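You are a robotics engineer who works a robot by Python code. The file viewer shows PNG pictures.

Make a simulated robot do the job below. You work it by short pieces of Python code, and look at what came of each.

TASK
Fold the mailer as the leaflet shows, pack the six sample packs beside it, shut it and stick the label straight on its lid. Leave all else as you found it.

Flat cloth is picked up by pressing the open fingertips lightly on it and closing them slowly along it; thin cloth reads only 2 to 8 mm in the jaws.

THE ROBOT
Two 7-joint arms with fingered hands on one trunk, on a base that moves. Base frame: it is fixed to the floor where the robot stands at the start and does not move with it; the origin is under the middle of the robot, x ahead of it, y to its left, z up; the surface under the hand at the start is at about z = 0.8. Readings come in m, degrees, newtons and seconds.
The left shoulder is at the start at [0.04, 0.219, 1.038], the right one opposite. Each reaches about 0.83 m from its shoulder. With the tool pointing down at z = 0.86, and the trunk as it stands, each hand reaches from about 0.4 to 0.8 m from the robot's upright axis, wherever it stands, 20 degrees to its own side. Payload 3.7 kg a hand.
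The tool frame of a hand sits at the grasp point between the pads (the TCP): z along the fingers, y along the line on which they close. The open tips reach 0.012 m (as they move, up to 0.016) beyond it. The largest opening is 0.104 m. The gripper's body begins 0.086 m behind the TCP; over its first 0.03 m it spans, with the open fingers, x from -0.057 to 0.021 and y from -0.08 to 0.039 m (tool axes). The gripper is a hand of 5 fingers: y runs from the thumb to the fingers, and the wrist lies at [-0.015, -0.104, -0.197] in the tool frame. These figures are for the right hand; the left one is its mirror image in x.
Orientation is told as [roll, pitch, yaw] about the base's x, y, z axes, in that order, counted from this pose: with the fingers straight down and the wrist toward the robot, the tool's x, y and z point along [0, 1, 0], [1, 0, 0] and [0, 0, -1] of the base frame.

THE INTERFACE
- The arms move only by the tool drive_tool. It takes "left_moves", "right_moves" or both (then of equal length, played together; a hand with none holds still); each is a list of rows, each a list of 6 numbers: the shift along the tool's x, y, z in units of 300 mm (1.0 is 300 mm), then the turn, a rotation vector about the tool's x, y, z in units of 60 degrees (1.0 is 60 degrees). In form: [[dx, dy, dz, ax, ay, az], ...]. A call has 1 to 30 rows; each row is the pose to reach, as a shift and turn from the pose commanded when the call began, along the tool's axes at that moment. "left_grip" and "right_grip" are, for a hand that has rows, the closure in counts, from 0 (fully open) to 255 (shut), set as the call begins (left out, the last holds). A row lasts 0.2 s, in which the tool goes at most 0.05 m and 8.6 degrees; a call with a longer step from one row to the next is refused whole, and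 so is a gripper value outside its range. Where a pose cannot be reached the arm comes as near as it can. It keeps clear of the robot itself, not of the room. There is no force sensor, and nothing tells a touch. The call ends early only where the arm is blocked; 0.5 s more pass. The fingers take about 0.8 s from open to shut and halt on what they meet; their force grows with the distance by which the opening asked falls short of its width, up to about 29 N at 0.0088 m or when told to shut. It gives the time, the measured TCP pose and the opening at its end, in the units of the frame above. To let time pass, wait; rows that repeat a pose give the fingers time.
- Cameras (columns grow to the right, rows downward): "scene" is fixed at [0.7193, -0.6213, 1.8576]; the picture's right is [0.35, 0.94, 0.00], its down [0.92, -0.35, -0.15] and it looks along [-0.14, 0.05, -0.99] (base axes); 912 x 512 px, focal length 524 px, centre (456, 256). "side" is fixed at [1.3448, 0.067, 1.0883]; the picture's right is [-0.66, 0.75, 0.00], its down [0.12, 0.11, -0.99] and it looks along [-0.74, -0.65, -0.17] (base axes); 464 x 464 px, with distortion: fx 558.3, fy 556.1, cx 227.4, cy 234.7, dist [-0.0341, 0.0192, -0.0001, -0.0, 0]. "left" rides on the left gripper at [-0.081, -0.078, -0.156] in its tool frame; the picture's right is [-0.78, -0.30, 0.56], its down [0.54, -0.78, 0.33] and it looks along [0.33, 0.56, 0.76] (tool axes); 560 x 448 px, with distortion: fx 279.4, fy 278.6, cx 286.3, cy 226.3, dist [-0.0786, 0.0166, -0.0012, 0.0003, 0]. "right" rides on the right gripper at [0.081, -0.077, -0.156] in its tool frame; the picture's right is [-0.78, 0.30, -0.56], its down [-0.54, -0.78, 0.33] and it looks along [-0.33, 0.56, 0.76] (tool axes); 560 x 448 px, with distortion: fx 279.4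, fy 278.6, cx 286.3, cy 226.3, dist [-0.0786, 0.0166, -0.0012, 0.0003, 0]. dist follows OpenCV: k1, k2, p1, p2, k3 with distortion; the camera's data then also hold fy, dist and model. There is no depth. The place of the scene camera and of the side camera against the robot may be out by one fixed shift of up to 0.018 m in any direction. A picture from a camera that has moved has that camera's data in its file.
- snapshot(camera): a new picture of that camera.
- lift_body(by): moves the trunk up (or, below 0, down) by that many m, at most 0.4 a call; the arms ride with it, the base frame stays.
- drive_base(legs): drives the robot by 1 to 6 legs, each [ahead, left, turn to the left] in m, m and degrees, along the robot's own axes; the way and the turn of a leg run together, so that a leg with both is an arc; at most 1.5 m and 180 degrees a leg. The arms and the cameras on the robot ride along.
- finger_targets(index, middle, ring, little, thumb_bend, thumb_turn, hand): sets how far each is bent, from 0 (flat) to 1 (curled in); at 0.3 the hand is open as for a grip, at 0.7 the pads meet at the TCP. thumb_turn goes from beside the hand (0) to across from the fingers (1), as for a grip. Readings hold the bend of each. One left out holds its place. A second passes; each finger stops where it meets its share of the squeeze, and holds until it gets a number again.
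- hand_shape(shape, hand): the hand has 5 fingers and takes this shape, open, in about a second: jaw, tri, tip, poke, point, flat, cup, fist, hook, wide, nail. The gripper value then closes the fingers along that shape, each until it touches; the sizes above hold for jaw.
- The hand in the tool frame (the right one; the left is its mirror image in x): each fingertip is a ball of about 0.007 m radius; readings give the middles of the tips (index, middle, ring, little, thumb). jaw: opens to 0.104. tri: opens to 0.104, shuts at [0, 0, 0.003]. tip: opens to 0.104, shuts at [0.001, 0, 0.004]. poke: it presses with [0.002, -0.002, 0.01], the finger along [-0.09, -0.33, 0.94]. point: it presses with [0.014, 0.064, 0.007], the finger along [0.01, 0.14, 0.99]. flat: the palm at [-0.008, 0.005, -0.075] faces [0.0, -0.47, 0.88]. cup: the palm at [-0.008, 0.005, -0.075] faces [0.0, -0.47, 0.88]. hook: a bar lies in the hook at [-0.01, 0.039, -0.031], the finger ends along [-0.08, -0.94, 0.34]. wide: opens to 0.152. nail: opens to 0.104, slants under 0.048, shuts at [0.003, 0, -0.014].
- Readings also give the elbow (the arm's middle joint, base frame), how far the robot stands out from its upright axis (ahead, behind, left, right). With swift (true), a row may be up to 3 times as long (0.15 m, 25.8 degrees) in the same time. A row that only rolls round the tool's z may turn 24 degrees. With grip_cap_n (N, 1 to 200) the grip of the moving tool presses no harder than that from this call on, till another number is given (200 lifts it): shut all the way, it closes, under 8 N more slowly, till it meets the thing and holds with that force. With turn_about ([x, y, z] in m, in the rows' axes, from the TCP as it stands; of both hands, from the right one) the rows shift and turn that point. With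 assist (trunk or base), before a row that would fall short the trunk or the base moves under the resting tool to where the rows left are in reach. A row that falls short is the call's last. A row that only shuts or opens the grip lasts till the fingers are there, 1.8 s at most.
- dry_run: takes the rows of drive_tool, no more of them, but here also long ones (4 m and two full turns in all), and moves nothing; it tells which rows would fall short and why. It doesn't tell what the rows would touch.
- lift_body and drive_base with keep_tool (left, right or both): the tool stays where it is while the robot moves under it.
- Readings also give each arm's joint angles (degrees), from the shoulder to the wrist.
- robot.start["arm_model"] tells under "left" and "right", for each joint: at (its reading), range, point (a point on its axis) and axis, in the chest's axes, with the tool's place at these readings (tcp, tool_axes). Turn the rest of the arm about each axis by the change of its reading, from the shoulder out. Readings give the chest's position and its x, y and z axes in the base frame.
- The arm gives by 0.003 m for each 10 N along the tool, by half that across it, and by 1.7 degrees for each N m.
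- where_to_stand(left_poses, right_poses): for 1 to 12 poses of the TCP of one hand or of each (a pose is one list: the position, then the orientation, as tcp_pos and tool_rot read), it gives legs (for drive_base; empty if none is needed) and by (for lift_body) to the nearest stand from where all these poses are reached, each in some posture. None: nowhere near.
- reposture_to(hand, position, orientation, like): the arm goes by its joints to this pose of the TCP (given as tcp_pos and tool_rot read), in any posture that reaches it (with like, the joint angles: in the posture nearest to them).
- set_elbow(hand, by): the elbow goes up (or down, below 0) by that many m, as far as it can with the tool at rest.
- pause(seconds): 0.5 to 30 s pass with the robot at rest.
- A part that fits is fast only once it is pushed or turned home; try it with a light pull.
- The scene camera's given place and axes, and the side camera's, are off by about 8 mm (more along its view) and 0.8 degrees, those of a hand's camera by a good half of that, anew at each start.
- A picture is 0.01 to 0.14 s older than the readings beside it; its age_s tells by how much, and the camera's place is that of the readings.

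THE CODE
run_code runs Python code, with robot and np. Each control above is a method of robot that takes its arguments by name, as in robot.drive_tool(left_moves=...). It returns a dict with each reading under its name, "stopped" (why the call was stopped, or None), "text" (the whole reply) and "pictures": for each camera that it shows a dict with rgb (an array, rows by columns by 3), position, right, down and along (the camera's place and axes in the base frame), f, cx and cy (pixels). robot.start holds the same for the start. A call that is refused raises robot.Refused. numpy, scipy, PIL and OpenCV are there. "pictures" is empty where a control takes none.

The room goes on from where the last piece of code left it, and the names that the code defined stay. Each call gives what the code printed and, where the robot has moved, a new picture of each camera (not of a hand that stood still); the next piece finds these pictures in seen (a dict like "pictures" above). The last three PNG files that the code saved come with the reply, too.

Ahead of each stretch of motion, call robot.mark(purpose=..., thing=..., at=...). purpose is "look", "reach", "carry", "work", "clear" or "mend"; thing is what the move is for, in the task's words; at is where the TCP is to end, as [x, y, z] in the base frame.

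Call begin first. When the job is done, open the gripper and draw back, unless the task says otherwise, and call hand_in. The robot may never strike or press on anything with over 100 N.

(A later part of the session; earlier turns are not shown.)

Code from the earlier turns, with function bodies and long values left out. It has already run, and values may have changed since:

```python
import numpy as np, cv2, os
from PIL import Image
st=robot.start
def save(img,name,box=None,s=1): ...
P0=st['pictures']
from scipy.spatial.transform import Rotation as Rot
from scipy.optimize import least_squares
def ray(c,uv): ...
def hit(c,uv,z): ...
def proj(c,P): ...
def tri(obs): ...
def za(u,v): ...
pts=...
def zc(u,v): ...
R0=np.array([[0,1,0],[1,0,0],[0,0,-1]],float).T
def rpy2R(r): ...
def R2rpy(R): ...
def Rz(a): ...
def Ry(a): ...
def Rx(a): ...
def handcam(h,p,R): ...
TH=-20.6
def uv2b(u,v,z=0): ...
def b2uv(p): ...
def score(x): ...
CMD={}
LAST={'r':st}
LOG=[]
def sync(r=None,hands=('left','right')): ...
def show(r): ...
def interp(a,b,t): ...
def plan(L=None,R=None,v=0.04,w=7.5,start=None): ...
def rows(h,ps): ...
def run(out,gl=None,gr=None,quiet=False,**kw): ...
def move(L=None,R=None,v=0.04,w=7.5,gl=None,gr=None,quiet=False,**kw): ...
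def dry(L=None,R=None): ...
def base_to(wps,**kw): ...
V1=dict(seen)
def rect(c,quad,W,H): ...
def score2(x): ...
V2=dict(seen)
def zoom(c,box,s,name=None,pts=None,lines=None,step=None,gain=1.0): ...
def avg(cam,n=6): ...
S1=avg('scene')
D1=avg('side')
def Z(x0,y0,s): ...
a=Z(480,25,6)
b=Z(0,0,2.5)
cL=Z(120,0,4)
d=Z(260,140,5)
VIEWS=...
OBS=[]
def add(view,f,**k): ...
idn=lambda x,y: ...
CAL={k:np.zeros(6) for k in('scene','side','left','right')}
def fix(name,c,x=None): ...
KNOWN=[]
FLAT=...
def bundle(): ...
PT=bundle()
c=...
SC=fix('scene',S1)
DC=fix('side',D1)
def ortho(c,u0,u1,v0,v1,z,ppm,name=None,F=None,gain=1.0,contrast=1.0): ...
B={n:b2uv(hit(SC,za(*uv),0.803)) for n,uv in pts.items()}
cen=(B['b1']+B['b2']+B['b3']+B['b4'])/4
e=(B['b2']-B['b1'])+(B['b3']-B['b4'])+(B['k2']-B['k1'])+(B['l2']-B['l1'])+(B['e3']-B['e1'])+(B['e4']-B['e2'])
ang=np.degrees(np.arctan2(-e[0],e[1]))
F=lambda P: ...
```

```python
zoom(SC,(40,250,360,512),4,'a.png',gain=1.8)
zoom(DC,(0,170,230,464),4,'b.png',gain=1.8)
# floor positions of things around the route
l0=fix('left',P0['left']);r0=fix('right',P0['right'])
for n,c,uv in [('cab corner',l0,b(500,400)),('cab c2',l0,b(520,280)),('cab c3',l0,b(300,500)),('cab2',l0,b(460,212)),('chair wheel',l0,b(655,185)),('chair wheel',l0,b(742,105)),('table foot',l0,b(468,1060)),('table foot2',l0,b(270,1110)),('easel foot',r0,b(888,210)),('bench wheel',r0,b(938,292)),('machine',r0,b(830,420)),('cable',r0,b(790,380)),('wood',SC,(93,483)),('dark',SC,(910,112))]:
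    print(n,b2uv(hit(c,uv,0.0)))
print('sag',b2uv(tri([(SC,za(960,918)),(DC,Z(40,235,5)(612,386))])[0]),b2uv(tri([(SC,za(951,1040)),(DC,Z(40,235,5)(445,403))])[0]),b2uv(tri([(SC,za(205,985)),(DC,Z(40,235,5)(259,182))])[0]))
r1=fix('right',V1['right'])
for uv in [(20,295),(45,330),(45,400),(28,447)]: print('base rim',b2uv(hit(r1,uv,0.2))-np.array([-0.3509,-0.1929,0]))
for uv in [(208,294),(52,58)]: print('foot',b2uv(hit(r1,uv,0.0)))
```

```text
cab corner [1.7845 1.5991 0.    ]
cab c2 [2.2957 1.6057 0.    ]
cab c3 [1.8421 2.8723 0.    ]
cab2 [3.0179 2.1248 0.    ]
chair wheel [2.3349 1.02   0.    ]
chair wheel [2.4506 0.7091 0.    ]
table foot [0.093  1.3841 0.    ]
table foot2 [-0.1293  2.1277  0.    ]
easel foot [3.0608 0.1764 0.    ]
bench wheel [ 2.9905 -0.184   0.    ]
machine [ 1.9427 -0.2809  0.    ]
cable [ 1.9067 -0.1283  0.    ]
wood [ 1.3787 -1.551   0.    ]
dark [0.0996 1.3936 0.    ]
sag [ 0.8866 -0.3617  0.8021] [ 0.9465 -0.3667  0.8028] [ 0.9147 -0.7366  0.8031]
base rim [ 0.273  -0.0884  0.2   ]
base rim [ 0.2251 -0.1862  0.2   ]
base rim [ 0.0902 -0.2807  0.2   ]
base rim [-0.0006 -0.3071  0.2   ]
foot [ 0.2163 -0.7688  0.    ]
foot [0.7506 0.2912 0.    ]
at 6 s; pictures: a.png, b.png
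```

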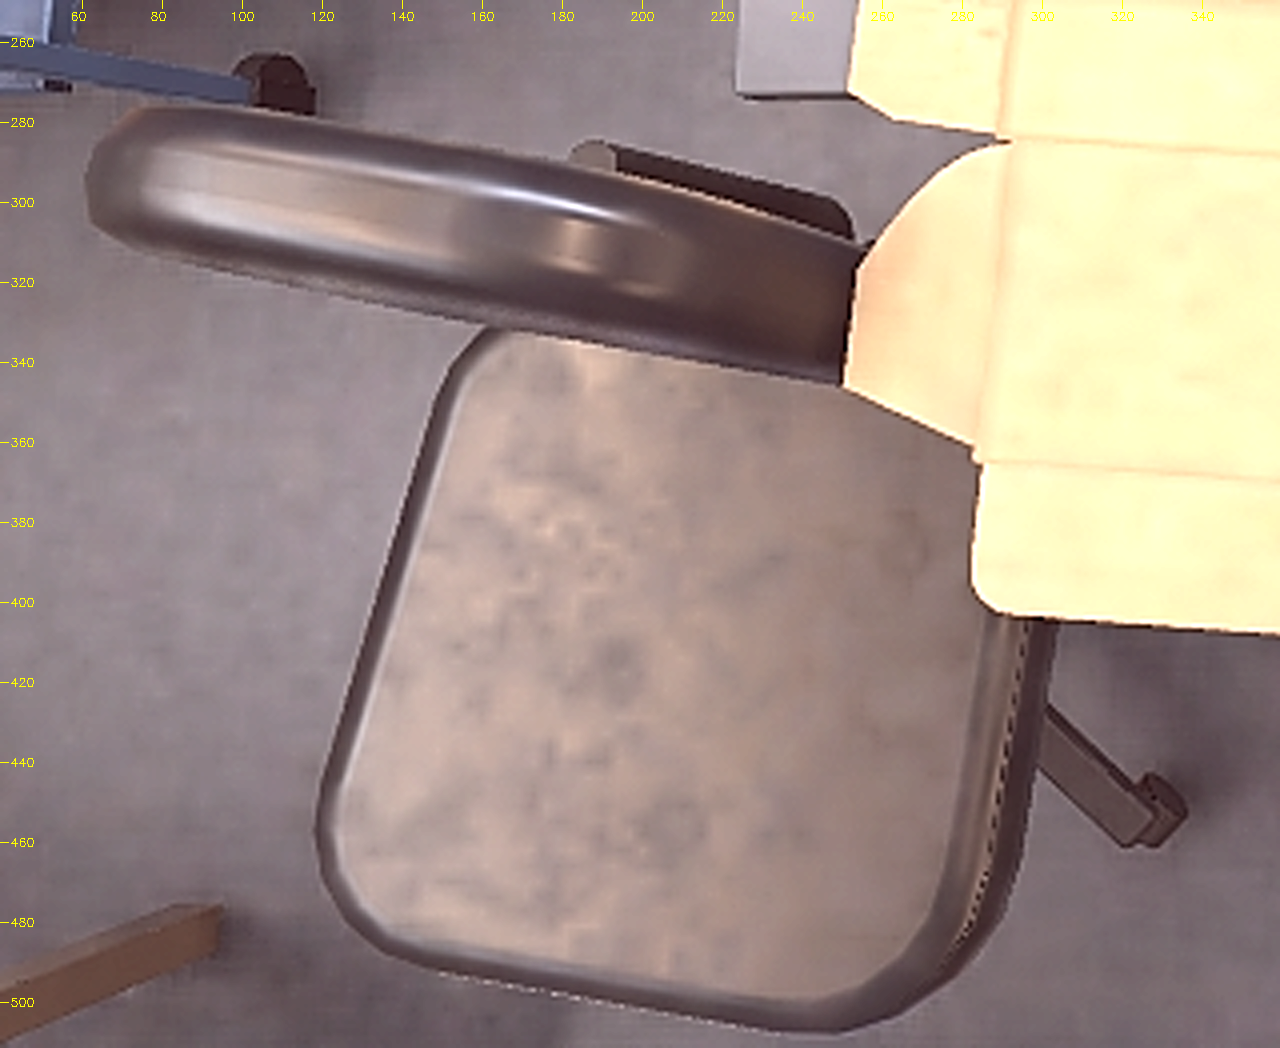

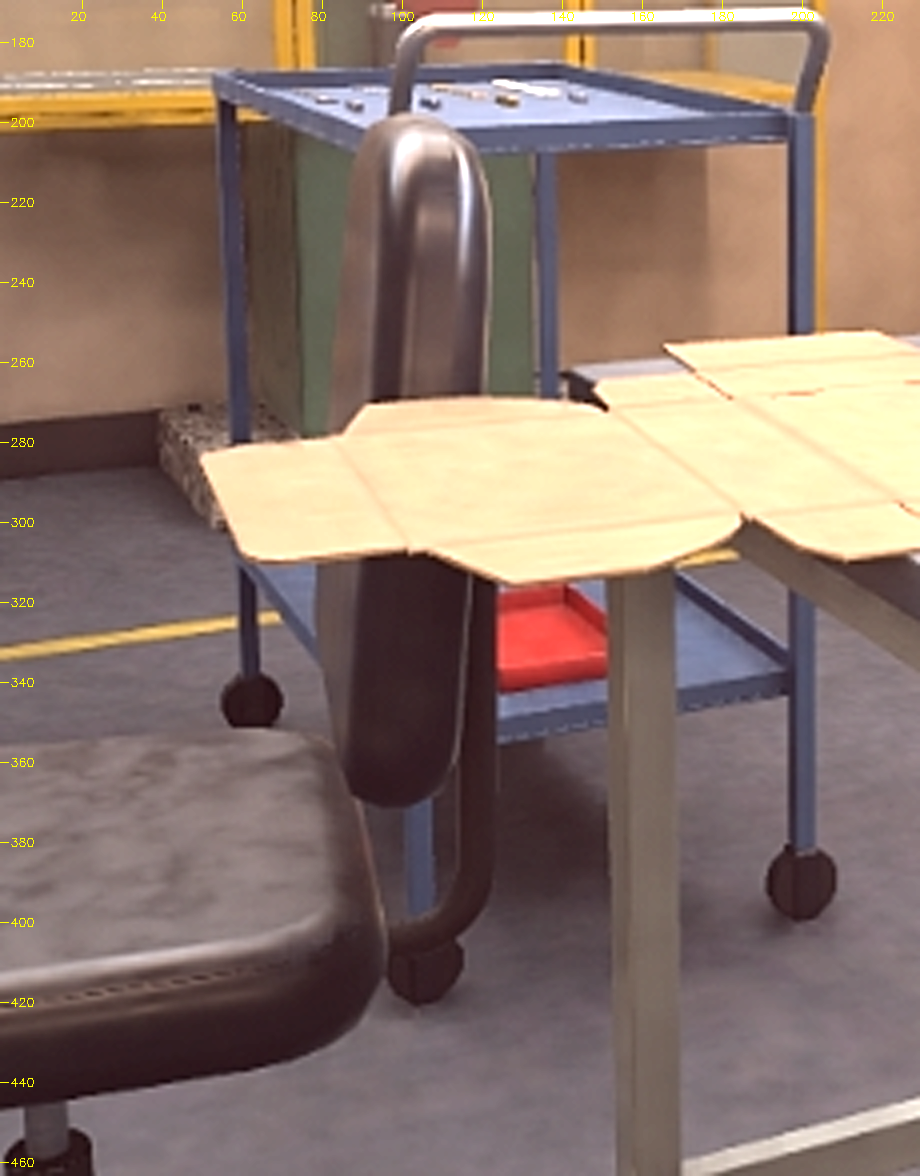

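```python
import time
# work frame W: seen from the far side of the table. X from its far edge inward, Y to the left
TW=TH+180;OW=uv2b(0.771,0,0)
def w2b(p): return OW+Rz(TW)@np.array(p,float)
def b2w(p): return Rz(-TW)@(np.array(p,float)-OW)
def Rw(yaw=0,pitch=0,roll=0,spin=0):
    "tool orientation in W: heading yaw; pitch>0 tips the fingers forward; roll about the heading; spin about tool z"
    return Rz(yaw)@Ry(-pitch)@Rx(roll)@R0@Rz(spin)
def Pw(p,R): return (w2b(p),Rz(TW)@R)
AM=st['arm_model']
def fk(h,q):
    m=AM[h];R=np.eye(3);t=np.zeros(3);pts=[];axs=[]
    for i in range(7):
        a=np.array(m['axis'][i]);a=a/np.linalg.norm(a);p=np.array(m['point'][i])
        pts.append(R@p+t);axs.append(R@a)
        th=np.radians(q[i]-m['at'][i]);K=np.array([[0,-a[2],a[1]],[a[2],0,-a[0]],[-a[1],a[0],0]]);Ri=np.eye(3)+np.sin(th)*K+(1-np.cos(th))*K@K
        t=t+R@(p-Ri@p);R=R@Ri
    return R@np.array(m['tcp'])+t,R@np.array(m['tool_axes']).T,np.array(pts),np.array(axs)
LIM=np.array(AM['left']['range'],float)
def ik(h,p,R,q0,it=60,mar=4):
    q=np.array(q0,float);mid=LIM.mean(1);half=(LIM[:,1]-LIM[:,0])/2
    for k in range(it):
        t,Rt,pts,axs=fk(h,q);e=np.r_[p-t,0.2*Rot.from_matrix(R@Rt.T).as_rotvec()]
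        if np.linalg.norm(e)<3e-4 and k>3: break
        J=np.vstack([np.cross(axs,t-pts).T,0.2*axs.T]);x=(q-mid)/half
        Wt=np.diag(1/(1+6*x**6));Jp=Wt@J.T@np.linalg.inv(J@Wt@J.T+2e-4*np.eye(6))
        dq=Jp@e+(np.eye(7)-Jp@J)@(-0.1*x**7)*(k<it-15);dq*=min(1,0.3/np.abs(dq).max())
        q=np.clip(q+np.degrees(dq),LIM[:,0]+mar,LIM[:,1]-mar)
    return q,np.linalg.norm(e)
def chest(stand): return np.array([stand[0],stand[1],stand[3]]),Rz(stand[2])
def ikpath(h,poses,stand,q0,pr=True):
    c,Rc=chest(stand);q=q0;out=[]
    for p,R in poses:
        q,e=ik(h,Rc.T@(np.array(p)-c),Rc.T@R,q);pts=fk(h,q)[2]@Rc.T+c;out.append((q,e,pts))
        if pr: print(np.round(p,3),'err %.3f'%e,q.round().astype(int),'elb',pts[3].round(2),'wr',pts[5].round(2))
    return out
r=LAST['r'];C=np.array(r['chest axes']).T
t,R,_,_=fk('right',r['right_joint angles']);print(C@t+r['chest position'],r['right_tcp_pos'])
# blank model. box frame: a toward the lid, b to the left (seen from the front), z up; mid-plane of the board
A=0.081;Bh=0.1275;H=0.078
def T(R=np.eye(3),t=(0,0,0)):
    M=np.eye(4);M[:3,:3]=R;M[:3,3]=t;return M
def ap(M,P): return np.atleast_2d(P)@M[:3,:3].T+M[:3,3]
DEF=dict(X=0.1274,Y=0.5266,yaw=175.17,z=0.802,F=0,K=0,lid=0,tuck=0,dL=0,dR=0,eFL=0,eFR=0,eKL=0,eKR=0,sL=0,sR=0,rL=0,rR=0,iL=0,iR=0)
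def frames(s):
    "each panel frame: x away from its hinge, y along the hinge, z the inside normal"
    M={};M['base']=T(Rz(s['yaw']),(s['X'],s['Y'],s['z']))
    hg=lambda P,o,d,th:P@T(Rz(d),(o[0],o[1],0))@T(Ry(-th))
    M['F']=hg(M['base'],(-A,0),180,s['F']);M['K']=hg(M['base'],(A,0),0,s['K'])
    M['lid']=hg(M['K'],(H,0),0,s['lid']);M['tuck']=hg(M['lid'],(0.160,0),0,s['tuck'])
    for n,g in(('L',1),('R',-1)):
        M['d'+n]=hg(M['lid'],(0,g*0.117),g*90,s['d'+n])
        M['eK'+n]=hg(M['K'],(0,g*0.125),g*90,s['eK'+n]);M['eF'+n]=hg(M['F'],(0,-g*0.125),-g*90,s['eF'+n])
        M['s'+n]=hg(M['base'],(0,g*Bh),g*90,s['s'+n]);M['r'+n]=hg(M['s'+n],(0.0785,0),0,s['r'+n]);M['i'+n]=hg(M['r'+n],(0.007,0),0,s['i'+n])
    return M
def sym(pl): return pl+[(x,-y) for x,y in pl[::-1]]
ear=[(0,.004),(.074,.005),(.077,.008),(.077,.061),(.054,.072),(0,.076)]
dust=[(0,.004),(.012,.004),(.025,.010),(.04,.024),(.055,.045),(.069,.069),(.069,.129),(0,.153)]
POLY=dict(base=sym([(-A,Bh),(A,Bh)]),F=sym([(0,.125),(H,.125)]),K=sym([(0,.125),(H,.125)]),lid=sym([(0,.117),(.16,.117)]),tuck=sym([(0,.113),(.058,.113),(.069,.108),(.073,.097)]))
for n,g in(('L',1),('R',-1)):
    POLY['d'+n]=[(x,-g*y) for x,y in dust];POLY['eK'+n]=[(x,-g*y) for x,y in ear];POLY['eF'+n]=[(x,g*y) for x,y in ear]
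    POLY['s'+n]=sym([(0,.083),(.0785,.083)]);POLY['r'+n]=sym([(0,.079),(.007,.079)]);POLY['i'+n]=sym([(0,.079),(.076,.076)])
def polys(s):
    M=frames(s);return {k:ap(M[k],np.c_[np.array(v),np.zeros(len(v))]) for k,v in POLY.items()}
def W2B(P): return np.atleast_2d(P)@Rz(TW).T+OW
def overlay(c,s,box,sc,name,gain=1.0,pts=None):
    ls=[]
    for k,P in polys(s).items():
        P=np.vstack([P,P[:1]]);P=np.vstack([np.linspace(a_,b_,5) for a_,b_ in zip(P[:-1],P[1:])]);Pb=W2B(P)
        if ((Pb-c['position'])@c['along']).min()>0.02: ls.append(proj(c,Pb))
    return zoom(c,box,sc,name,lines=ls,gain=gain,pts=pts)
BX=dict(DEF)
overlay(SC,BX,(200,120,520,420),4,'a.png');overlay(DC,BX,(40,235,350,330),5,'b.png')
for uv,z in [((200,315),0.97),((225,322),0.9),((250,328),0.8),((335,453),.05),((300,410),0.5)]: print('chair',b2w(hit(SC,uv,z)))
print('chair',b2w(tri([(SC,(188,312)),(DC,(107,208))])[0]))
```

```text
[-0.161  -0.5984  0.9826] [-0.1623, -0.6012, 0.982]
chair [-0.0869  0.7607  0.97  ]
chair [-0.0976  0.7483  0.9   ]
chair [-0.1078  0.7408  0.8   ]
chair [-0.5128  0.7296  0.05  ]
chair [-0.3103  0.7215  0.5   ]
chair [-0.0832  0.7957  0.9429]
at 6 s; pictures: a.png, b.png
```

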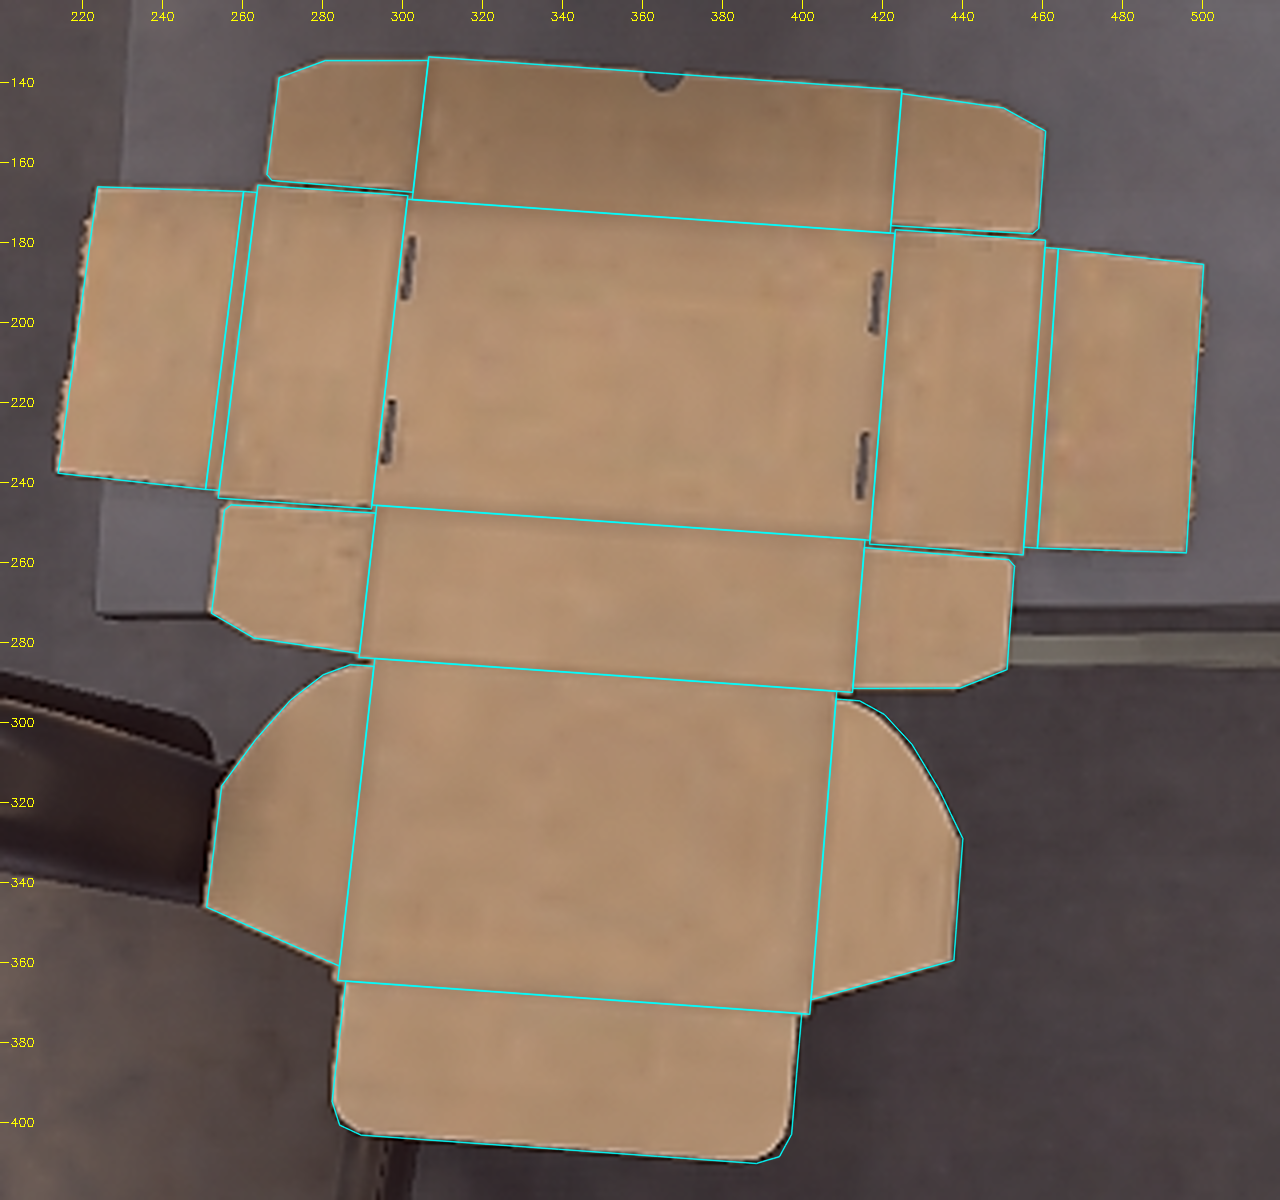

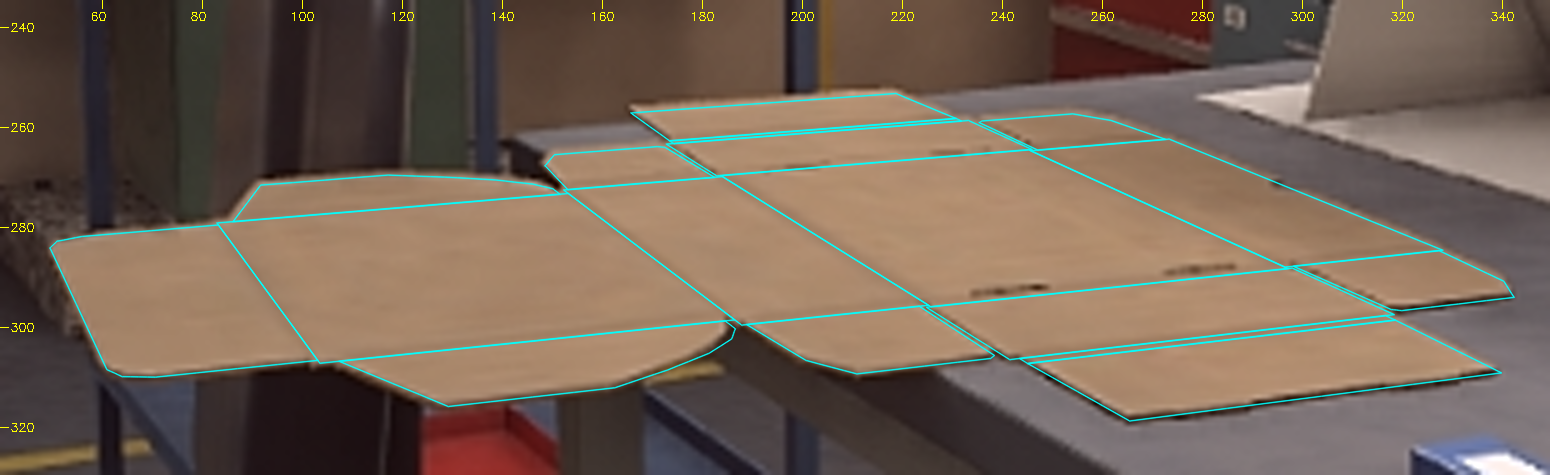

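```python
TIPO=np.array([[0.006,0.059,0.003],[-0.011,0.059,0.004],[-0.028,0.06,0],[-0.043,0.057,-0.019],[0,-0.06,0.002]])
TIPS=np.array([[0.006,0.007,0.004],[-0.011,0.007,0.004],[-0.027,0.008,0],[-0.042,0.01,-0.012],[0,-0.008,0.003]])
def handsph(h,op=0.0,tips=None):
    "spheres (x,y,z,r) and tags in the tool frame; op 0 shut .. 1 open"
    if tips is None:
        tp=TIPS+(TIPO-TIPS)*op;tp[:,2]+=0.004*np.sin(np.pi*op)
    else: tp=np.array(tips)*np.array([1 if h=='right' else -1,1,1])
    S_=[];tag=[]
    mcp=np.array([[0.012,0.028,-0.073],[-0.008,0.030,-0.072],[-0.027,0.028,-0.073],[-0.046,0.022,-0.079]])
    for i in range(4):
        for t in np.linspace(0,1,8):
            p=mcp[i]+(tp[i]-mcp[i])*t+np.array([0,0.007,0])*np.sin(np.pi*t);S_.append([*p,0.0105-0.0035*t]);tag.append('tip' if t>0.8 else 'fing')
        for t in(0.3,0.6,0.9): S_.append([*(mcp[i]*np.array([.8,1,1])*(1-t)+np.array([-0.015+(mcp[i,0]+0.017)*0.55,-0.035,-0.112])*t),0.017+0.006*t]);tag.append('palm')
    tb=np.array([0.002,-0.028,-0.088])
    for t in np.linspace(0,1,9):
        p=tb+(tp[4]-tb)*t+np.array([0,-0.007,0])*np.sin(np.pi*t);S_.append([*p,0.02-0.013*min(1,t*1.4)]);tag.append('tip' if t>0.8 else 'thumb')
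    for p in([-0.015,-0.05,-0.125,0.036],[-0.015,-0.071,-0.153,0.043],[-0.015,-0.104,-0.197,0.052]): S_.append(p);tag.append('wrist')
    S_.append([0.085,-0.083,-0.165,0.022]);tag.append('cam');S_.append([0.05,-0.075,-0.155,0.014]);tag.append('cam')
    S_=np.array(S_)
    if h=='left': S_[:,0]*=-1
    return S_,np.array(tag)
def body(h,pose,op=0.0,pts=None,tips=None):
    S_,tag=handsph(h,op,tips);P=S_[:,:3]@pose[1].T+pose[0];r=S_[:,3]
    if pts is not None:
        fa=np.linspace(pts[5],pts[3],7)[1:];ua=np.linspace(pts[3],pts[1],5)[1:]
        P=np.vstack([P,fa,ua]);r=np.r_[r,[0.05]*6,[0.058]*4];tag=np.r_[tag,['fore']*6,['upper']*4]
    return P,r,tag
def dpanel(M,pl,P):
    Q=(P-M[:3,3])@M[:3,:3];pl=np.array(pl);a_=pl;b_=np.roll(pl,-1,0);e=b_-a_
    w=Q[:,None,:2]-a_[None];t=np.clip((w*e).sum(-1)/((e*e).sum(-1)+1e-12),0,1);d2=np.linalg.norm(w-t[...,None]*e,axis=-1).min(1)
    cr=e[None,:,0]*w[...,1]-e[None,:,1]*w[...,0];ins=(cr>=-1e-9).all(1)|(cr<=1e-9).all(1)
    return np.hypot(np.where(ins,0,d2),Q[:,2])-0.001
ENV=dict(table=([0,-0.33,0.765],[0.594,0.797,0.8]),apron=([0.025,-0.3,0.71],[0.57,0.77,0.77]),stand=([0.366,0.295,0.8],[0.58,0.72,1.07]),chair=([-0.17,0.738,0.5],[-0.04,1.1,1.0]),seat=([-0.6,0.71,0.0],[-0.1,1.2,0.56]),disp=([0.218,-0.06,0.8],[0.365,0.06,0.878]))
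def dbox(bx,P): return np.linalg.norm(np.maximum(0,np.maximum(np.array(bx[0])-P,P-np.array(bx[1]))),axis=1)
def clear(bd,s=None,other=None,thr=0.012,skip=()):
    P,r,tag=bd;out=[]
    D_={k:dbox(v,P)-r for k,v in ENV.items()}
    if s is not None:
        M=frames(s);D_.update({k:dpanel(M[k],POLY[k],P)-r for k in POLY})
    if other is not None: D_['other']=(np.linalg.norm(P[:,None]-other[0][None],axis=-1)-other[1][None]).min(1)-r-0.015
    for k,d_ in D_.items():
        if k in skip: continue
        for m in(tag=='tip',tag!='tip'):
            i=np.argmin(np.where(m,d_,9))
            if d_[i]<thr: out.append('%s/%s:%d'%(k,tag[i],round(d_[i]*1000)))
    return ' '.join(out)
def bestq(h,pose,stand,n=12,seed=0):
    c,Rc=chest(stand);rg=np.random.default_rng(seed);sol=[]
    for i in range(n):
        q,e=ik(h,Rc.T@(np.array(pose[0])-c),Rc.T@pose[1],rg.uniform(LIM[:,0]*.6,LIM[:,1]*.8),it=80)
        if e<0.002: sol.append(q)
    return sol
def tipc(h): return np.array([-0.0025 if h=='right' else 0.0025,0.004,0.004])
def at_tip(h,c,R,off=None): return (np.array(c)-R@(tipc(h) if off is None else np.array(off)),R)
def lift_pose(th,s=BX,r=0.092,y=0.02,gap=0.0):
    M=frames(dict(s,K=th))['K'];c=ap(M,[r,y,-0.009-gap])[0]
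    R=Rw(yaw=5,pitch=135-0.55*max(th,0),spin=-90)
    return at_tip('left',c,R,[-0.006,0.004,0.004])
for stand in [(-0.33,0.10,45,1.04),(-0.36,0.12,40,1.10),(-0.30,0.12,50,1.10)]:
    print('STAND',stand)
    hold=at_tip('right',ap(frames(BX)['base'],[-0.025,0.0,0.008])[0],Rw(yaw=110,pitch=25))
    (qr,e,pr),=ikpath('right',[hold],stand,LAST['r']['right_joint angles'])
    br=body('right',hold,0,pr);ql=LAST['r']['left_joint angles']
    for th in(0,20,45,70,90,110,120):
        ps=lift_pose(th);(ql,e,pl),=ikpath('left',[ps],stand,ql);s=dict(BX,K=th)
        print('    L',clear(body('left',ps,0,pl),s,br,0.02),'| R',clear(br,s,None,0.02,('table','base')))
```

```text
STAND (-0.33, 0.1, 45, 1.04)
[0.152 0.519 0.812] err 0.000 [ 60  22 -47  62  95 -54 -50] elb [0.12 0.09 0.9 ] wr [0.23 0.36 0.95]
[-0.045  0.517  0.786] err 0.000 [  1  -5 -17  73  21  54  90] elb [-0.41  0.28  0.73] wr [-0.16  0.4   0.64]
    L table/tip:20 K/tip:8 lid/tip:1 lid/fing:14 | R 
[-0.044  0.517  0.818] err 0.000 [ -5  -5 -15  92  23  33  79] elb [-0.44  0.25  0.72] wr [-0.19  0.4   0.7 ]
    L K/tip:7 lid/tip:1 lid/fing:18 | R 
[-0.027  0.515  0.854] err 0.000 [ -9 -13 -10 108  24   6  63] elb [-0.42  0.21  0.73] wr [-0.2   0.4   0.77]
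    L K/tip:5 lid/tip:1 | R 
[0.002 0.513 0.879] err 0.000 [ -3 -14 -14 116 -28 -21 105] elb [-0.4   0.23  0.73] wr [-0.18  0.39  0.84]
    L K/tip:4 lid/tip:1 | R 
[0.032 0.51  0.888] err 0.000 [  6 -10 -21 117 -31 -42 105] elb [-0.38  0.28  0.73] wr [-0.16  0.39  0.89]
    L K/tip:3 lid/tip:0 | R 
[0.063 0.507 0.887] err 0.000 [ 17  -8 -27 113 -30 -59 104] elb [-0.34  0.32  0.75] wr [-0.12  0.39  0.93]
    L K/tip:0 lid/tip:0 | R dL/cam:19
[0.078 0.506 0.882] err 0.000 [ 22  -7 -31 110 -29 -67 104] elb [-0.33  0.35  0.76] wr [-0.1   0.39  0.94]
    L K/tip:-1 lid/tip:-1 | R dL/cam:-8
STAND (-0.36, 0.12, 40, 1.1)
[0.152 0.519 0.812] err 0.000 [ 61  13 -47  43 102 -57 -70] elb [0.06 0.11 0.96] wr [0.23 0.36 0.95]
[-0.045  0.517  0.786] err 0.000 [  6  -9 -11  53  16  68  94] elb [-0.39  0.31  0.79] wr [-0.16  0.4   0.64]
    L table/tip:20 K/tip:8 lid/tip:1 lid/fing:14 | R 
[-0.044  0.517  0.818] err 0.000 [ -3  -8 -12  77  18  46  83] elb [-0.44  0.28  0.79] wr [-0.19  0.4   0.7 ]
    L K/tip:7 lid/tip:1 lid/fing:18 | R 
[-0.027  0.515  0.854] err 0.000 [ -9 -12 -10  97  22  20  66] elb [-0.45  0.24  0.79] wr [-0.2   0.4   0.77]
    L K/tip:5 lid/tip:1 | R 
[0.002 0.513 0.879] err 0.002 [ -7 -19  -9 107 -56  -8 128] elb [-0.42  0.22  0.8 ] wr [-0.18  0.39  0.84]
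    L K/tip:4 lid/tip:1 | R 
[0.032 0.51  0.888] err 0.000 [  2  -9 -22 109 -47 -34 123] elb [-0.41  0.29  0.79] wr [-0.16  0.39  0.89]
    L K/tip:3 lid/tip:0 | R 
[0.063 0.507 0.887] err 0.000 [ 12  -6 -28 106 -40 -52 116] elb [-0.38  0.34  0.8 ] wr [-0.12  0.39  0.93]
    L K/tip:0 lid/tip:0 | R dL/cam:19
[0.078 0.506 0.882] err 0.000 [ 17  -5 -31 104 -37 -60 114] elb [-0.36  0.35  0.8 ] wr [-0.1   0.39  0.94]
    L K/tip:-1 lid/tip:-1 | R dL/cam:-8
STAND (-0.3, 0.12, 50, 1.1)
[0.152 0.519 0.812] err 0.000 [ 50  34 -50  76  96 -44 -47] elb [0.16 0.07 0.94] wr [0.23 0.36 0.95]
[-0.045  0.517  0.786] err 0.000 [  4  -4 -25  58  22  67  94] elb [-0.4   0.3   0.79] wr [-0.16  0.4   0.64]
    L table/tip:20 K/tip:8 lid/tip:1 lid/fing:14 | R 
[-0.044  0.517  0.818] err 0.000 [ -5  -1 -23  81  23  45  83] elb [-0.44  0.28  0.78] wr [-0.19  0.4   0.7 ]
    L K/tip:7 lid/tip:1 lid/fing:18 | R 
[-0.027  0.515  0.854] err 0.000 [-11  -5 -18 100  25  18  67] elb [-0.44  0.24  0.79] wr [-0.2   0.4   0.77]
    L K/tip:5 lid/tip:1 | R 
[0.002 0.513 0.879] err 0.000 [-12 -16 -15 111 -19  -7  94] elb [-0.4  0.2  0.8] wr [-0.18  0.39  0.84]
    L K/tip:4 lid/tip:1 | R 
[0.032 0.51  0.888] err 0.000 [ -5 -15 -21 113 -29 -27  99] elb [-0.38  0.23  0.79] wr [-0.16  0.39  0.89]
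    L K/tip:3 lid/tip:0 | R 
[0.063 0.507 0.887] err 0.000 [  5 -12 -28 111 -34 -46 102] elb [-0.36  0.28  0.79] wr [-0.12  0.39  0.93]
    L K/tip:0 lid/tip:0 | R dL/cam:19
[0.078 0.506 0.882] err 0.000 [ 11  -9 -33 109 -34 -56 104] elb [-0.35  0.31  0.8 ] wr [-0.1   0.39  0.94]
    L K/tip:-1 lid/tip:-1 | R dL/cam:-8
at 6 s; pictures: none, as the robot has not moved
```

```python
def curW(h,r=None):
    r=r or LAST['r'];return b2w(r[h+'_tcp_pos']),Rz(-TW)@rpy2R(r[h+'_tool_rot'])
def cmdW(h): return b2w(CMD[h][0]),Rz(-TW)@CMD[h][1]
def standW(r=None):
    r=r or LAST['r'];p=b2w(r['chest position']);return (p[0],p[1],(r['robot x, y, heading'][2]-TW+180)%360-180,p[2])
def show(r):
    LAST['r']=r;LOG.append(r)
    print('t',r['time_s'],'stopped',r['stopped'],'stand',np.round(standW(r),3))
    for h in('left','right'):
        p,R=curW(h,r);pc,Rc=cmdW(h)
        print(' ',h[0],p,'err mm',((p-pc)*1000).round(1),'deg',np.degrees(Rot.from_matrix(R@Rc.T).magnitude()).round(1),'w',r[h+'_width'],'q',np.round(r[h+'_joint angles']).astype(int),'elb',b2w(r[h+'_elbow']).round(2),'bend',r[h+'_bend'])
def toB(ws): return None if ws is None else [None if w is None else (w2b(w[0]),None if w[1] is None else Rz(TW)@w[1]) for w in ws]
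def mv(L=None,R=None,**kw): return move(toB(L),toB(R),**kw)
def dryW(L=None,R=None): return dry(toB(L),toB(R))
def baseW(wps,**kw): return base_to([(0.771-x,-y,h+180) for x,y,h in wps],**kw)
def mark(p,t,at): robot.mark(purpose=p,thing=t,at=[round(float(x),3) for x in w2b(at)])
def lift(by,**kw):
    r=robot.lift_body(by=by,**kw);sync(r);show(r);return r
mark('reach','mailer',[0.15,0.46,0.815])
lift(0.06)
r=base_to([(-0.28,0.42,-20),(0.15,0.73,-75),(0.80,0.73,-110),(1.14,0.42,-138),(1.14,0.20,-145)])
```

```text
t 7.4 stopped None stand [  1.121   0.197 179.9     1.097]
  l [0.5938 0.2015 0.9518] err mm [0. 0. 0.] deg 0.0 w 0.1037 q [  63    3  -46   96   22 -112   50] elb [ 0.79 -0.03  0.97] bend [0.3, 0.3, 0.3, 0.3, 0.3, 0.97]
  r [0.7112 0.6197 1.0415] err mm [0. 0. 0.] deg 0.0 w 0.1036 q [ 53 114 -49 117 118 -31   5] elb [1.17 0.71 1.18] bend [0.3, 0.3, 0.3, 0.3, 0.3, 0.97]
legs [[-0.037, 0.619, -19.9], [0.064, 0.547, -55.0], [-0.029, 0.66, -35.0], [0.068, 0.46, -28.0], [0.137, 0.172, -7.0]]
t 21.0 stopped None stand [-0.368 -0.207 35.6    1.097]
  l [0.0616 0.096  0.9496] err mm [0. 0. 0.] deg 0.0 w 0.1037 q [  63    3  -46   96   22 -112   50] elb [-0.23  0.16  0.96] bend [0.3, 0.3, 0.3, 0.3, 0.3, 0.97]
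  r [ 0.2116 -0.3122  1.0413] err mm [0. 0. 0.] deg 0.0 w 0.1036 q [ 53 114 -49 117 118 -31   5] elb [-0.11 -0.65  1.18] bend [0.3, 0.3, 0.3, 0.3, 0.3, 0.97]
base uv [1.1425 0.2107 0.    ] -144.4
at 21 s; pictures: scene, right, left, side
```

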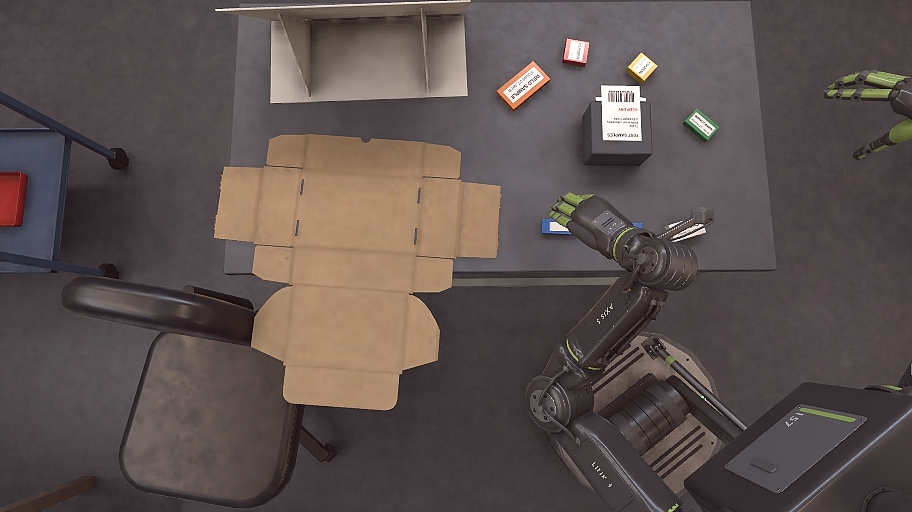

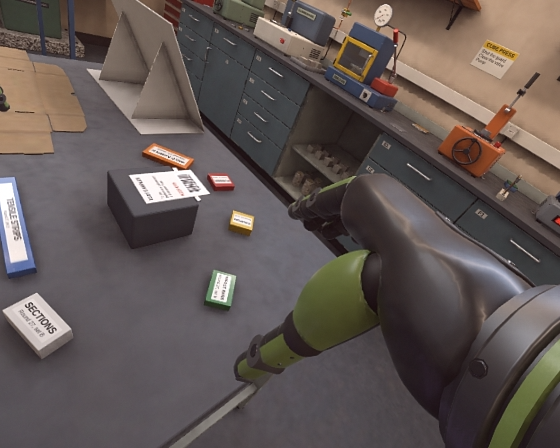

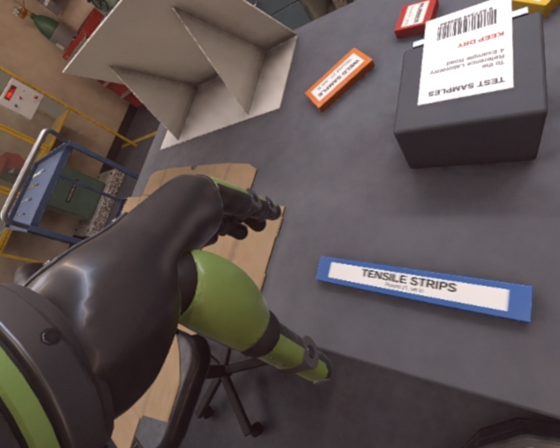

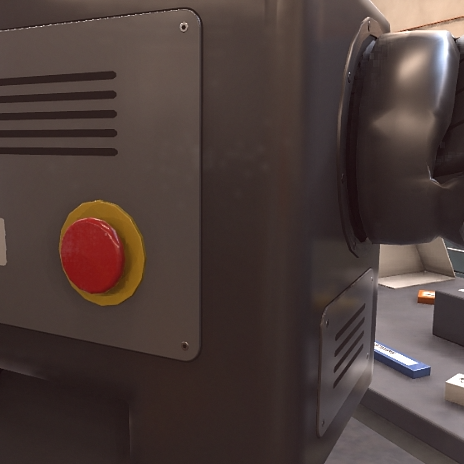

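```python
V3=dict(seen)
allp=np.array(list(PT.values()))
zoom(V3['left'],(280,0,560,330),4,'a.png',pts=proj(fix('left',V3['left']),allp))
zoom(V3['right'],(0,100,280,370),4,'b.png',pts=proj(fix('right',V3['right']),allp))
stand=standW();dY=np.array([0,-0.29,0])
def lift_pose(th,s=BX,r=0.092,y=0.03,gap=0.0):
    M=frames(dict(s,K=th))['K'];c=ap(M,[r,y,-0.009-gap])[0]
    R=Rw(yaw=0,pitch=132-0.45*max(th,0),spin=-85)
    return at_tip('left',c,R,[-0.006,0.004,0.004])
hold=at_tip('right',ap(frames(BX)['base'],[-0.025,0.055,0.008])[0],Rw(yaw=105,pitch=25))
l0p=lift_pose(0,gap=0.025)
Lw=[(np.array([-0.04,0.16,0.93]),Rw(25,50,0,-35)),(np.array([-0.075,0.20,0.84]),Rw(8,105,0,-70)),(l0p[0]+dY,l0p[1])]
Rww=[(np.array([0.2,-0.15,1.01]),Rw(58,22)),(np.array([0.17,0.02,0.96]),Rw(85,25)),(hold[0]+dY+[0,0,0.07],hold[1])]
def sim(L=None,R=None,s=None,stand=None,opl=0,opr=0,thr=0.012,every=1,v=0.04,w=7.5,start=None,q0=None,skip=()):
    stand=stand or standW();o=plan(L,R,v,w,start=start or {h:cmdW(h) for h in CMD});n=len(next(iter(o.values())))
    q=dict(q0) if q0 else {h:np.array(LAST['r'][h+'_joint angles']) for h in CMD};op=dict(left=opl,right=opr)
    for i in range(n):
        bd={};er={}
        for h in CMD:
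            ps=o[h][i] if h in o else (start[h] if start else cmdW(h))
            (q[h],er[h],pt),=ikpath(h,[ps],stand,q[h],False);bd[h]=body(h,ps,op[h],pt)
        if i%every==0 or i==n-1:
            print(i,' | '.join('%s %s %s%s %s'%(h[0],o[h][i][0].round(3),q[h].round().astype(int),' ERR%.3f'%er[h] if er[h]>0.002 else '',clear(bd[h],s(i/(n-1)) if callable(s) else s,bd['left' if h=='right' else 'right'],thr,skip)) for h in o))
    return q
sim(Lw,Rww,BX,every=2)
dryW(Lw,Rww)
```

```text
0 l [0.049 0.104 0.947] [  70   15  -60  104   32 -104   68]  | r [ 0.21  -0.292  1.037] [ 50 112 -46 118 114 -30   7] 
2 l [0.023 0.12  0.942] [  72   25  -71  118   25 -100   86]  | r [ 0.207 -0.251  1.03 ] [ 41 106 -36 120 101 -30  15] 
4 l [-0.002  0.136  0.937] [  71   31  -80  127   10 -101  101]  | r [ 0.204 -0.211  1.022] [ 35  95 -24 121  87 -38  21] 
6 l [-0.027  0.152  0.932] [  57   34  -78  133  -14 -103  103]  | r [ 0.201 -0.17   1.014] [ 38  78 -20 120  75 -53  20] 
8 l [-0.044  0.164  0.92 ] [ 44  38 -75 133 -34 -95 111]  | r [ 0.197 -0.131  1.004] [ 44  68 -24 118  71 -58  16] 
10 l [-0.052  0.173  0.9  ] [ 32  42 -72 129 -49 -84 130]  | r [ 0.19  -0.093  0.993] [ 47  61 -28 115  71 -59  10] 
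12 l [-0.059  0.182  0.88 ] [ 18  41 -63 121 -66 -72 149]  | r [ 0.183 -0.056  0.982] [ 49  55 -31 111  72 -58   3] 
14 l [-0.067  0.191  0.86 ] [ -1  29 -41 110 -90 -55 168] ERR0.015  | r [ 0.177 -0.018  0.971] [ 51  48 -34 105  74 -57  -4] 
16 l [-0.075  0.2    0.84 ] [ 13  36 -62 100 -90 -76 168] ERR0.100  | r [0.17 0.02 0.96] [ 54  42 -37  98  77 -57 -12] 
18 l [-0.064  0.207  0.808] [ 22  34 -74  85 -90 -85 168] ERR0.183  | r [0.161 0.082 0.929] [ 56  31 -41  85  81 -56 -26] 
20 l [-0.052  0.214  0.776] [ 27  29 -81  69 -90 -91 168] ERR0.264  | r [0.151 0.143 0.898] [ 60  19 -43  67  87 -57 -42] 
21 l [-0.046  0.218  0.761] [ 28  25 -83  61 -90 -93 168] ERR0.306  | r [0.147 0.174 0.882] [ 63  12 -43  55  90 -59 -53] 
left hand would fall short: row 2, 3 (row 2: joint 7 at its end (1 is at the shoulder); short by 0.023 m and 14.0 degrees; another posture of the arm reaches the last pose; with assist the robot looks for a place from which the rows are in reach)
left fingertips at the last pose, as now bent (base frame): [[0.675, -0.546, 0.774], [0.663, -0.545, 0.762], [0.654, -0.544, 0.747], [0.658, -0.544, 0.723], [0.706, -0.434, 0.761]]
right fingertips at the last pose, as now bent (base frame): [[0.525, -0.437, 0.906], [0.508, -0.437, 0.905], [0.491, -0.433, 0.909], [0.477, -0.422, 0.925], [0.53, -0.331, 0.857]]
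at 21 s; pictures: scene, side, a.png, b.png
```

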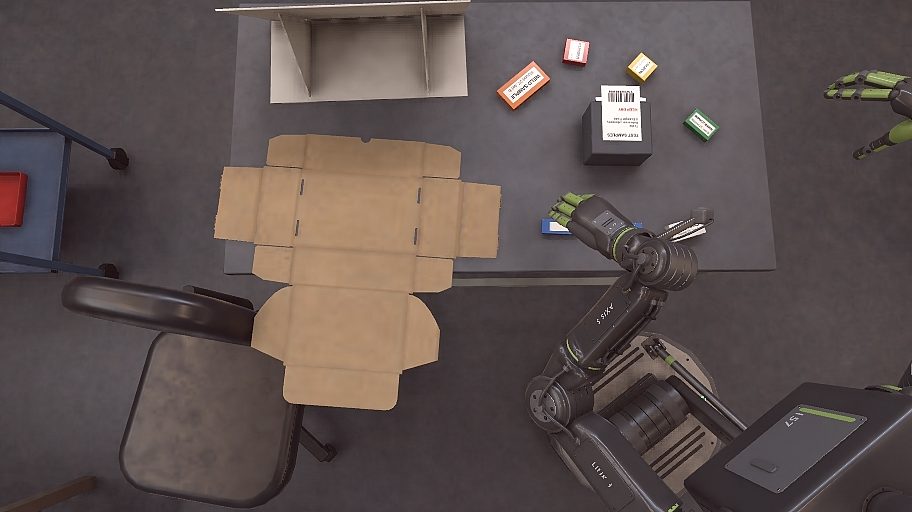

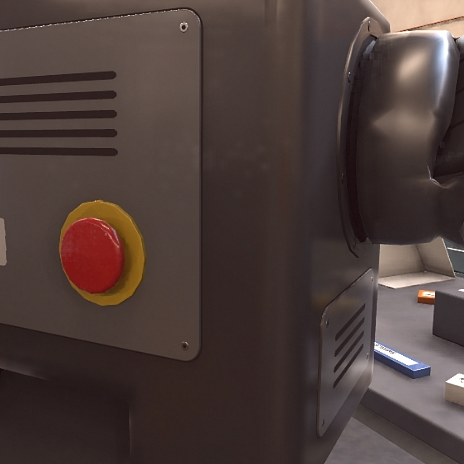

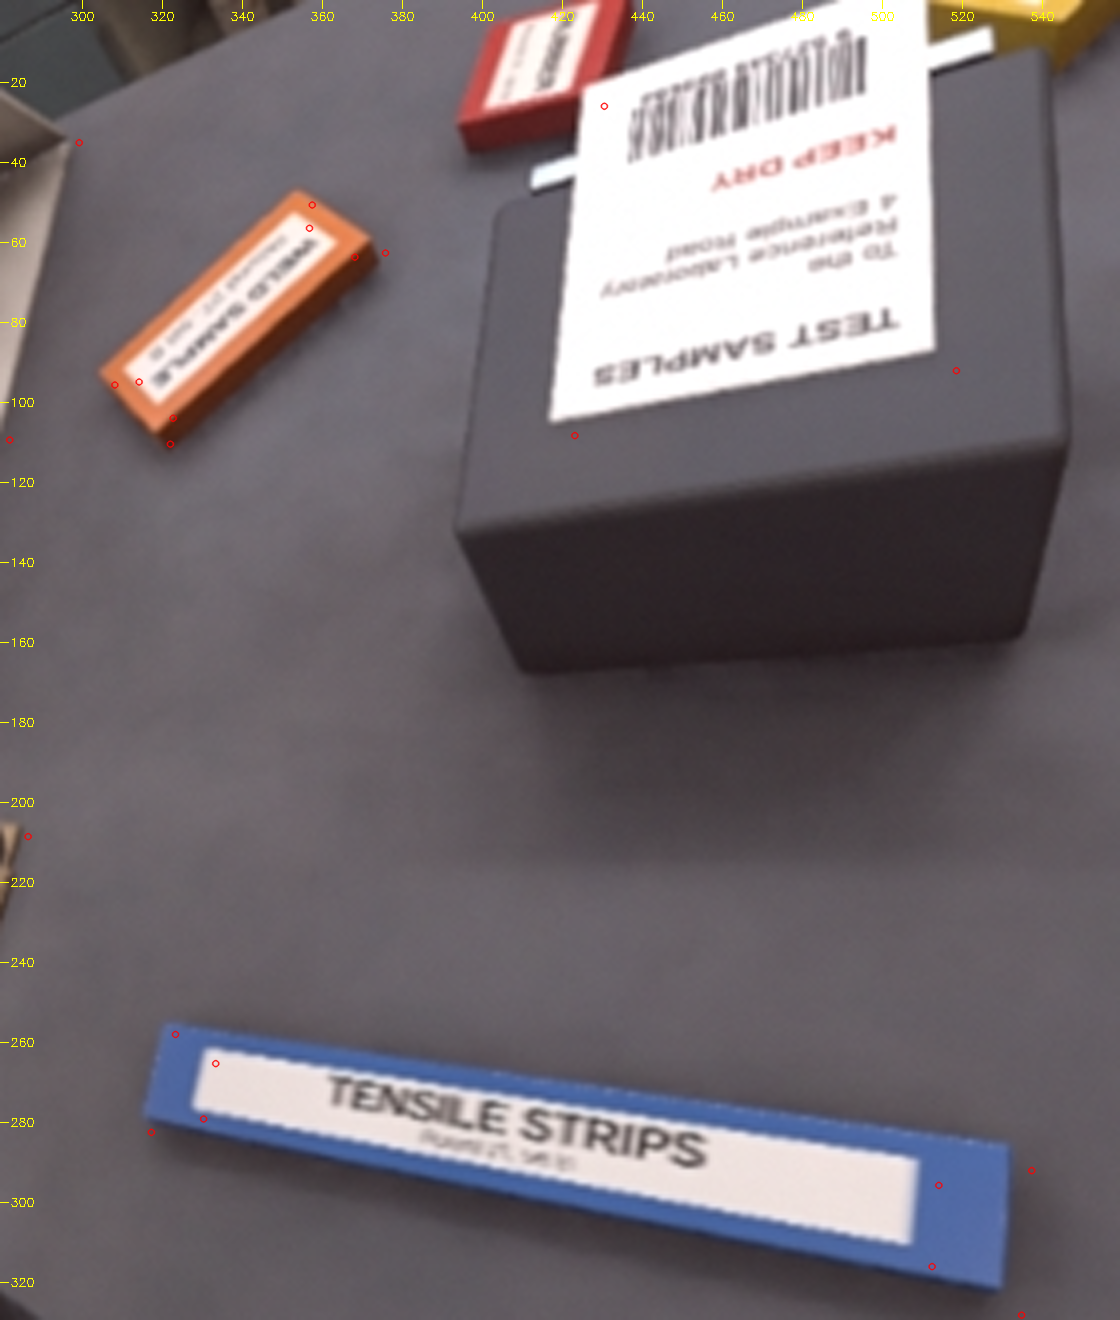

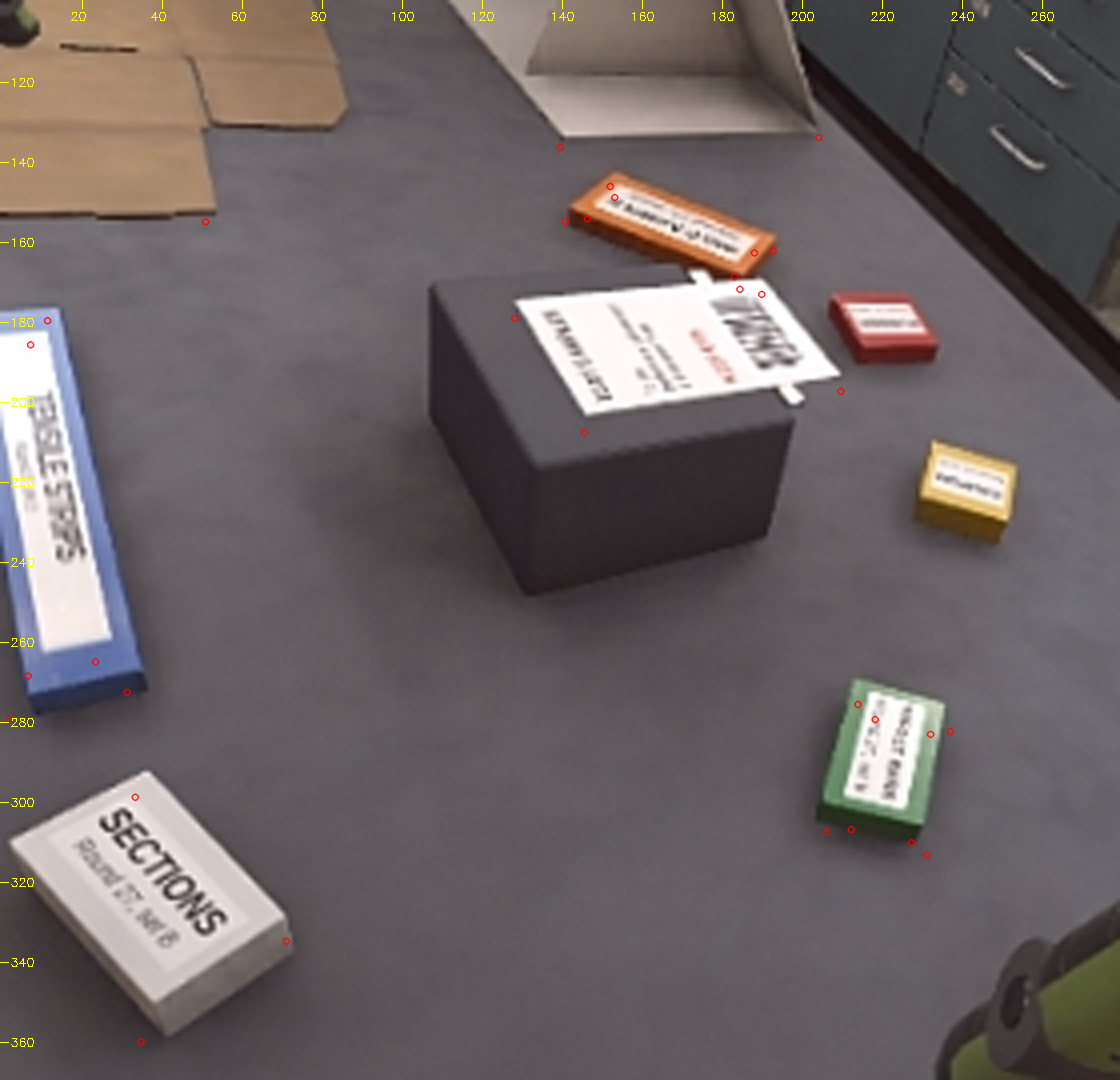

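```python
VIEWS['l3']=('left',V3['left']);VIEWS['r3']=('right',V3['right'])
add('l3',Z(280,0,4),O1=(298,190),O2=(373,237),O3=(158,433),O4=(100,373),OL1=(297,212),OL2=(336,242),OL3=(159,404),OL4=(123,371),La=(582,87),Lc=(935,350),Ld=(550,423),Ba=(203,1048),Bb=(919,1159),Bc=(912,1245),Bd=(193,1107),B1=(164,1023),B2=(1008,1145),B3=(1001,1287),B4=(144,1114),e3=(17,825))
add('r3',Z(0,100,4),sb2=(564,137),e3=(215,211),O4=(615,173),O1=(777,236),O3=(568,208),La=(760,279),Lb=(841,376),Lc=(585,415),Ld=(514,301),G4=(855,679),G1=(945,702),G2=(922,824),G3=(818,803),GL4=(870,691),GL1=(922,705),GL2=(907,810),GL3=(843,795),W4=(147,770),W1=(287,915),W2=(154,1006),W3=(9,843),Bb=(112,639),Bc=(43,651),B2=(146,672),B3=(28,694))
PT=bundle()
for n in('B1','B2','G1','La','Lc','O1','W1','e1','e2','e3','e4','sb1','sb2','FR'): print(n,b2w(PT[n]))
for h in('left','right'):
    c=fix(h,P0[h]);R=rpy2R(st[h+'_tool_rot']);tp=TIPO*np.array([1 if h=='right' else -1,1,1]);print(h,proj(c,np.array(st[h+'_tcp_pos'])+tp@R.T).round(1).tolist())
```

```text
scene [-9.1 -1.4 -4.9] [-0.5   0.43  0.83]
side [-1.2 -7.6  2.2] [ 0.58  0.07 -0.41]
left [ 4.7 -0.3 -4.9] [ 0.34 -0.93  0.2 ]
right [ 2.7 -0.4 -6. ] [ 0.38  0.13 -0.51]
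res r0 Bb [-1.8  0.6]
res r0 Bc [-1.5 -0.3]
res l1 Lc [-0.2  2.1]
res r2 lbl [ 0.5 -2.5]
res r3 G3 [ 1.2 -0.7]
B1 [0.1095 0.1529 0.8148]
B2 [ 0.0973 -0.0519  0.8142]
G1 [ 0.3408 -0.1829  0.817 ]
La [0.3654 0.0357 0.8788]
Lc [ 0.2484 -0.038   0.8789]
O1 [0.4542 0.1592 0.816 ]
W1 [ 0.1088 -0.1645  0.8243]
e1 [0.2325 0.8107 0.8064]
e2 [0.0806 0.8229 0.8081]
e3 [0.1821 0.2358 0.8055]
e4 [0.03   0.2484 0.8061]
sb1 [0.3707 0.7199 0.8058]
sb2 [0.3826 0.3003 0.8057]
FR [-0.0005 -0.3254  0.8019]
left [[274.3, 211.8], [259.7, 223.6], [241.7, 232.0], [213.3, 237.2], [319.8, 366.8]]
right [[294.0, 211.4], [308.6, 223.1], [326.6, 231.5], [354.6, 236.8], [245.8, 364.2]]
at 21 s; pictures: none, as the robot has not moved
```

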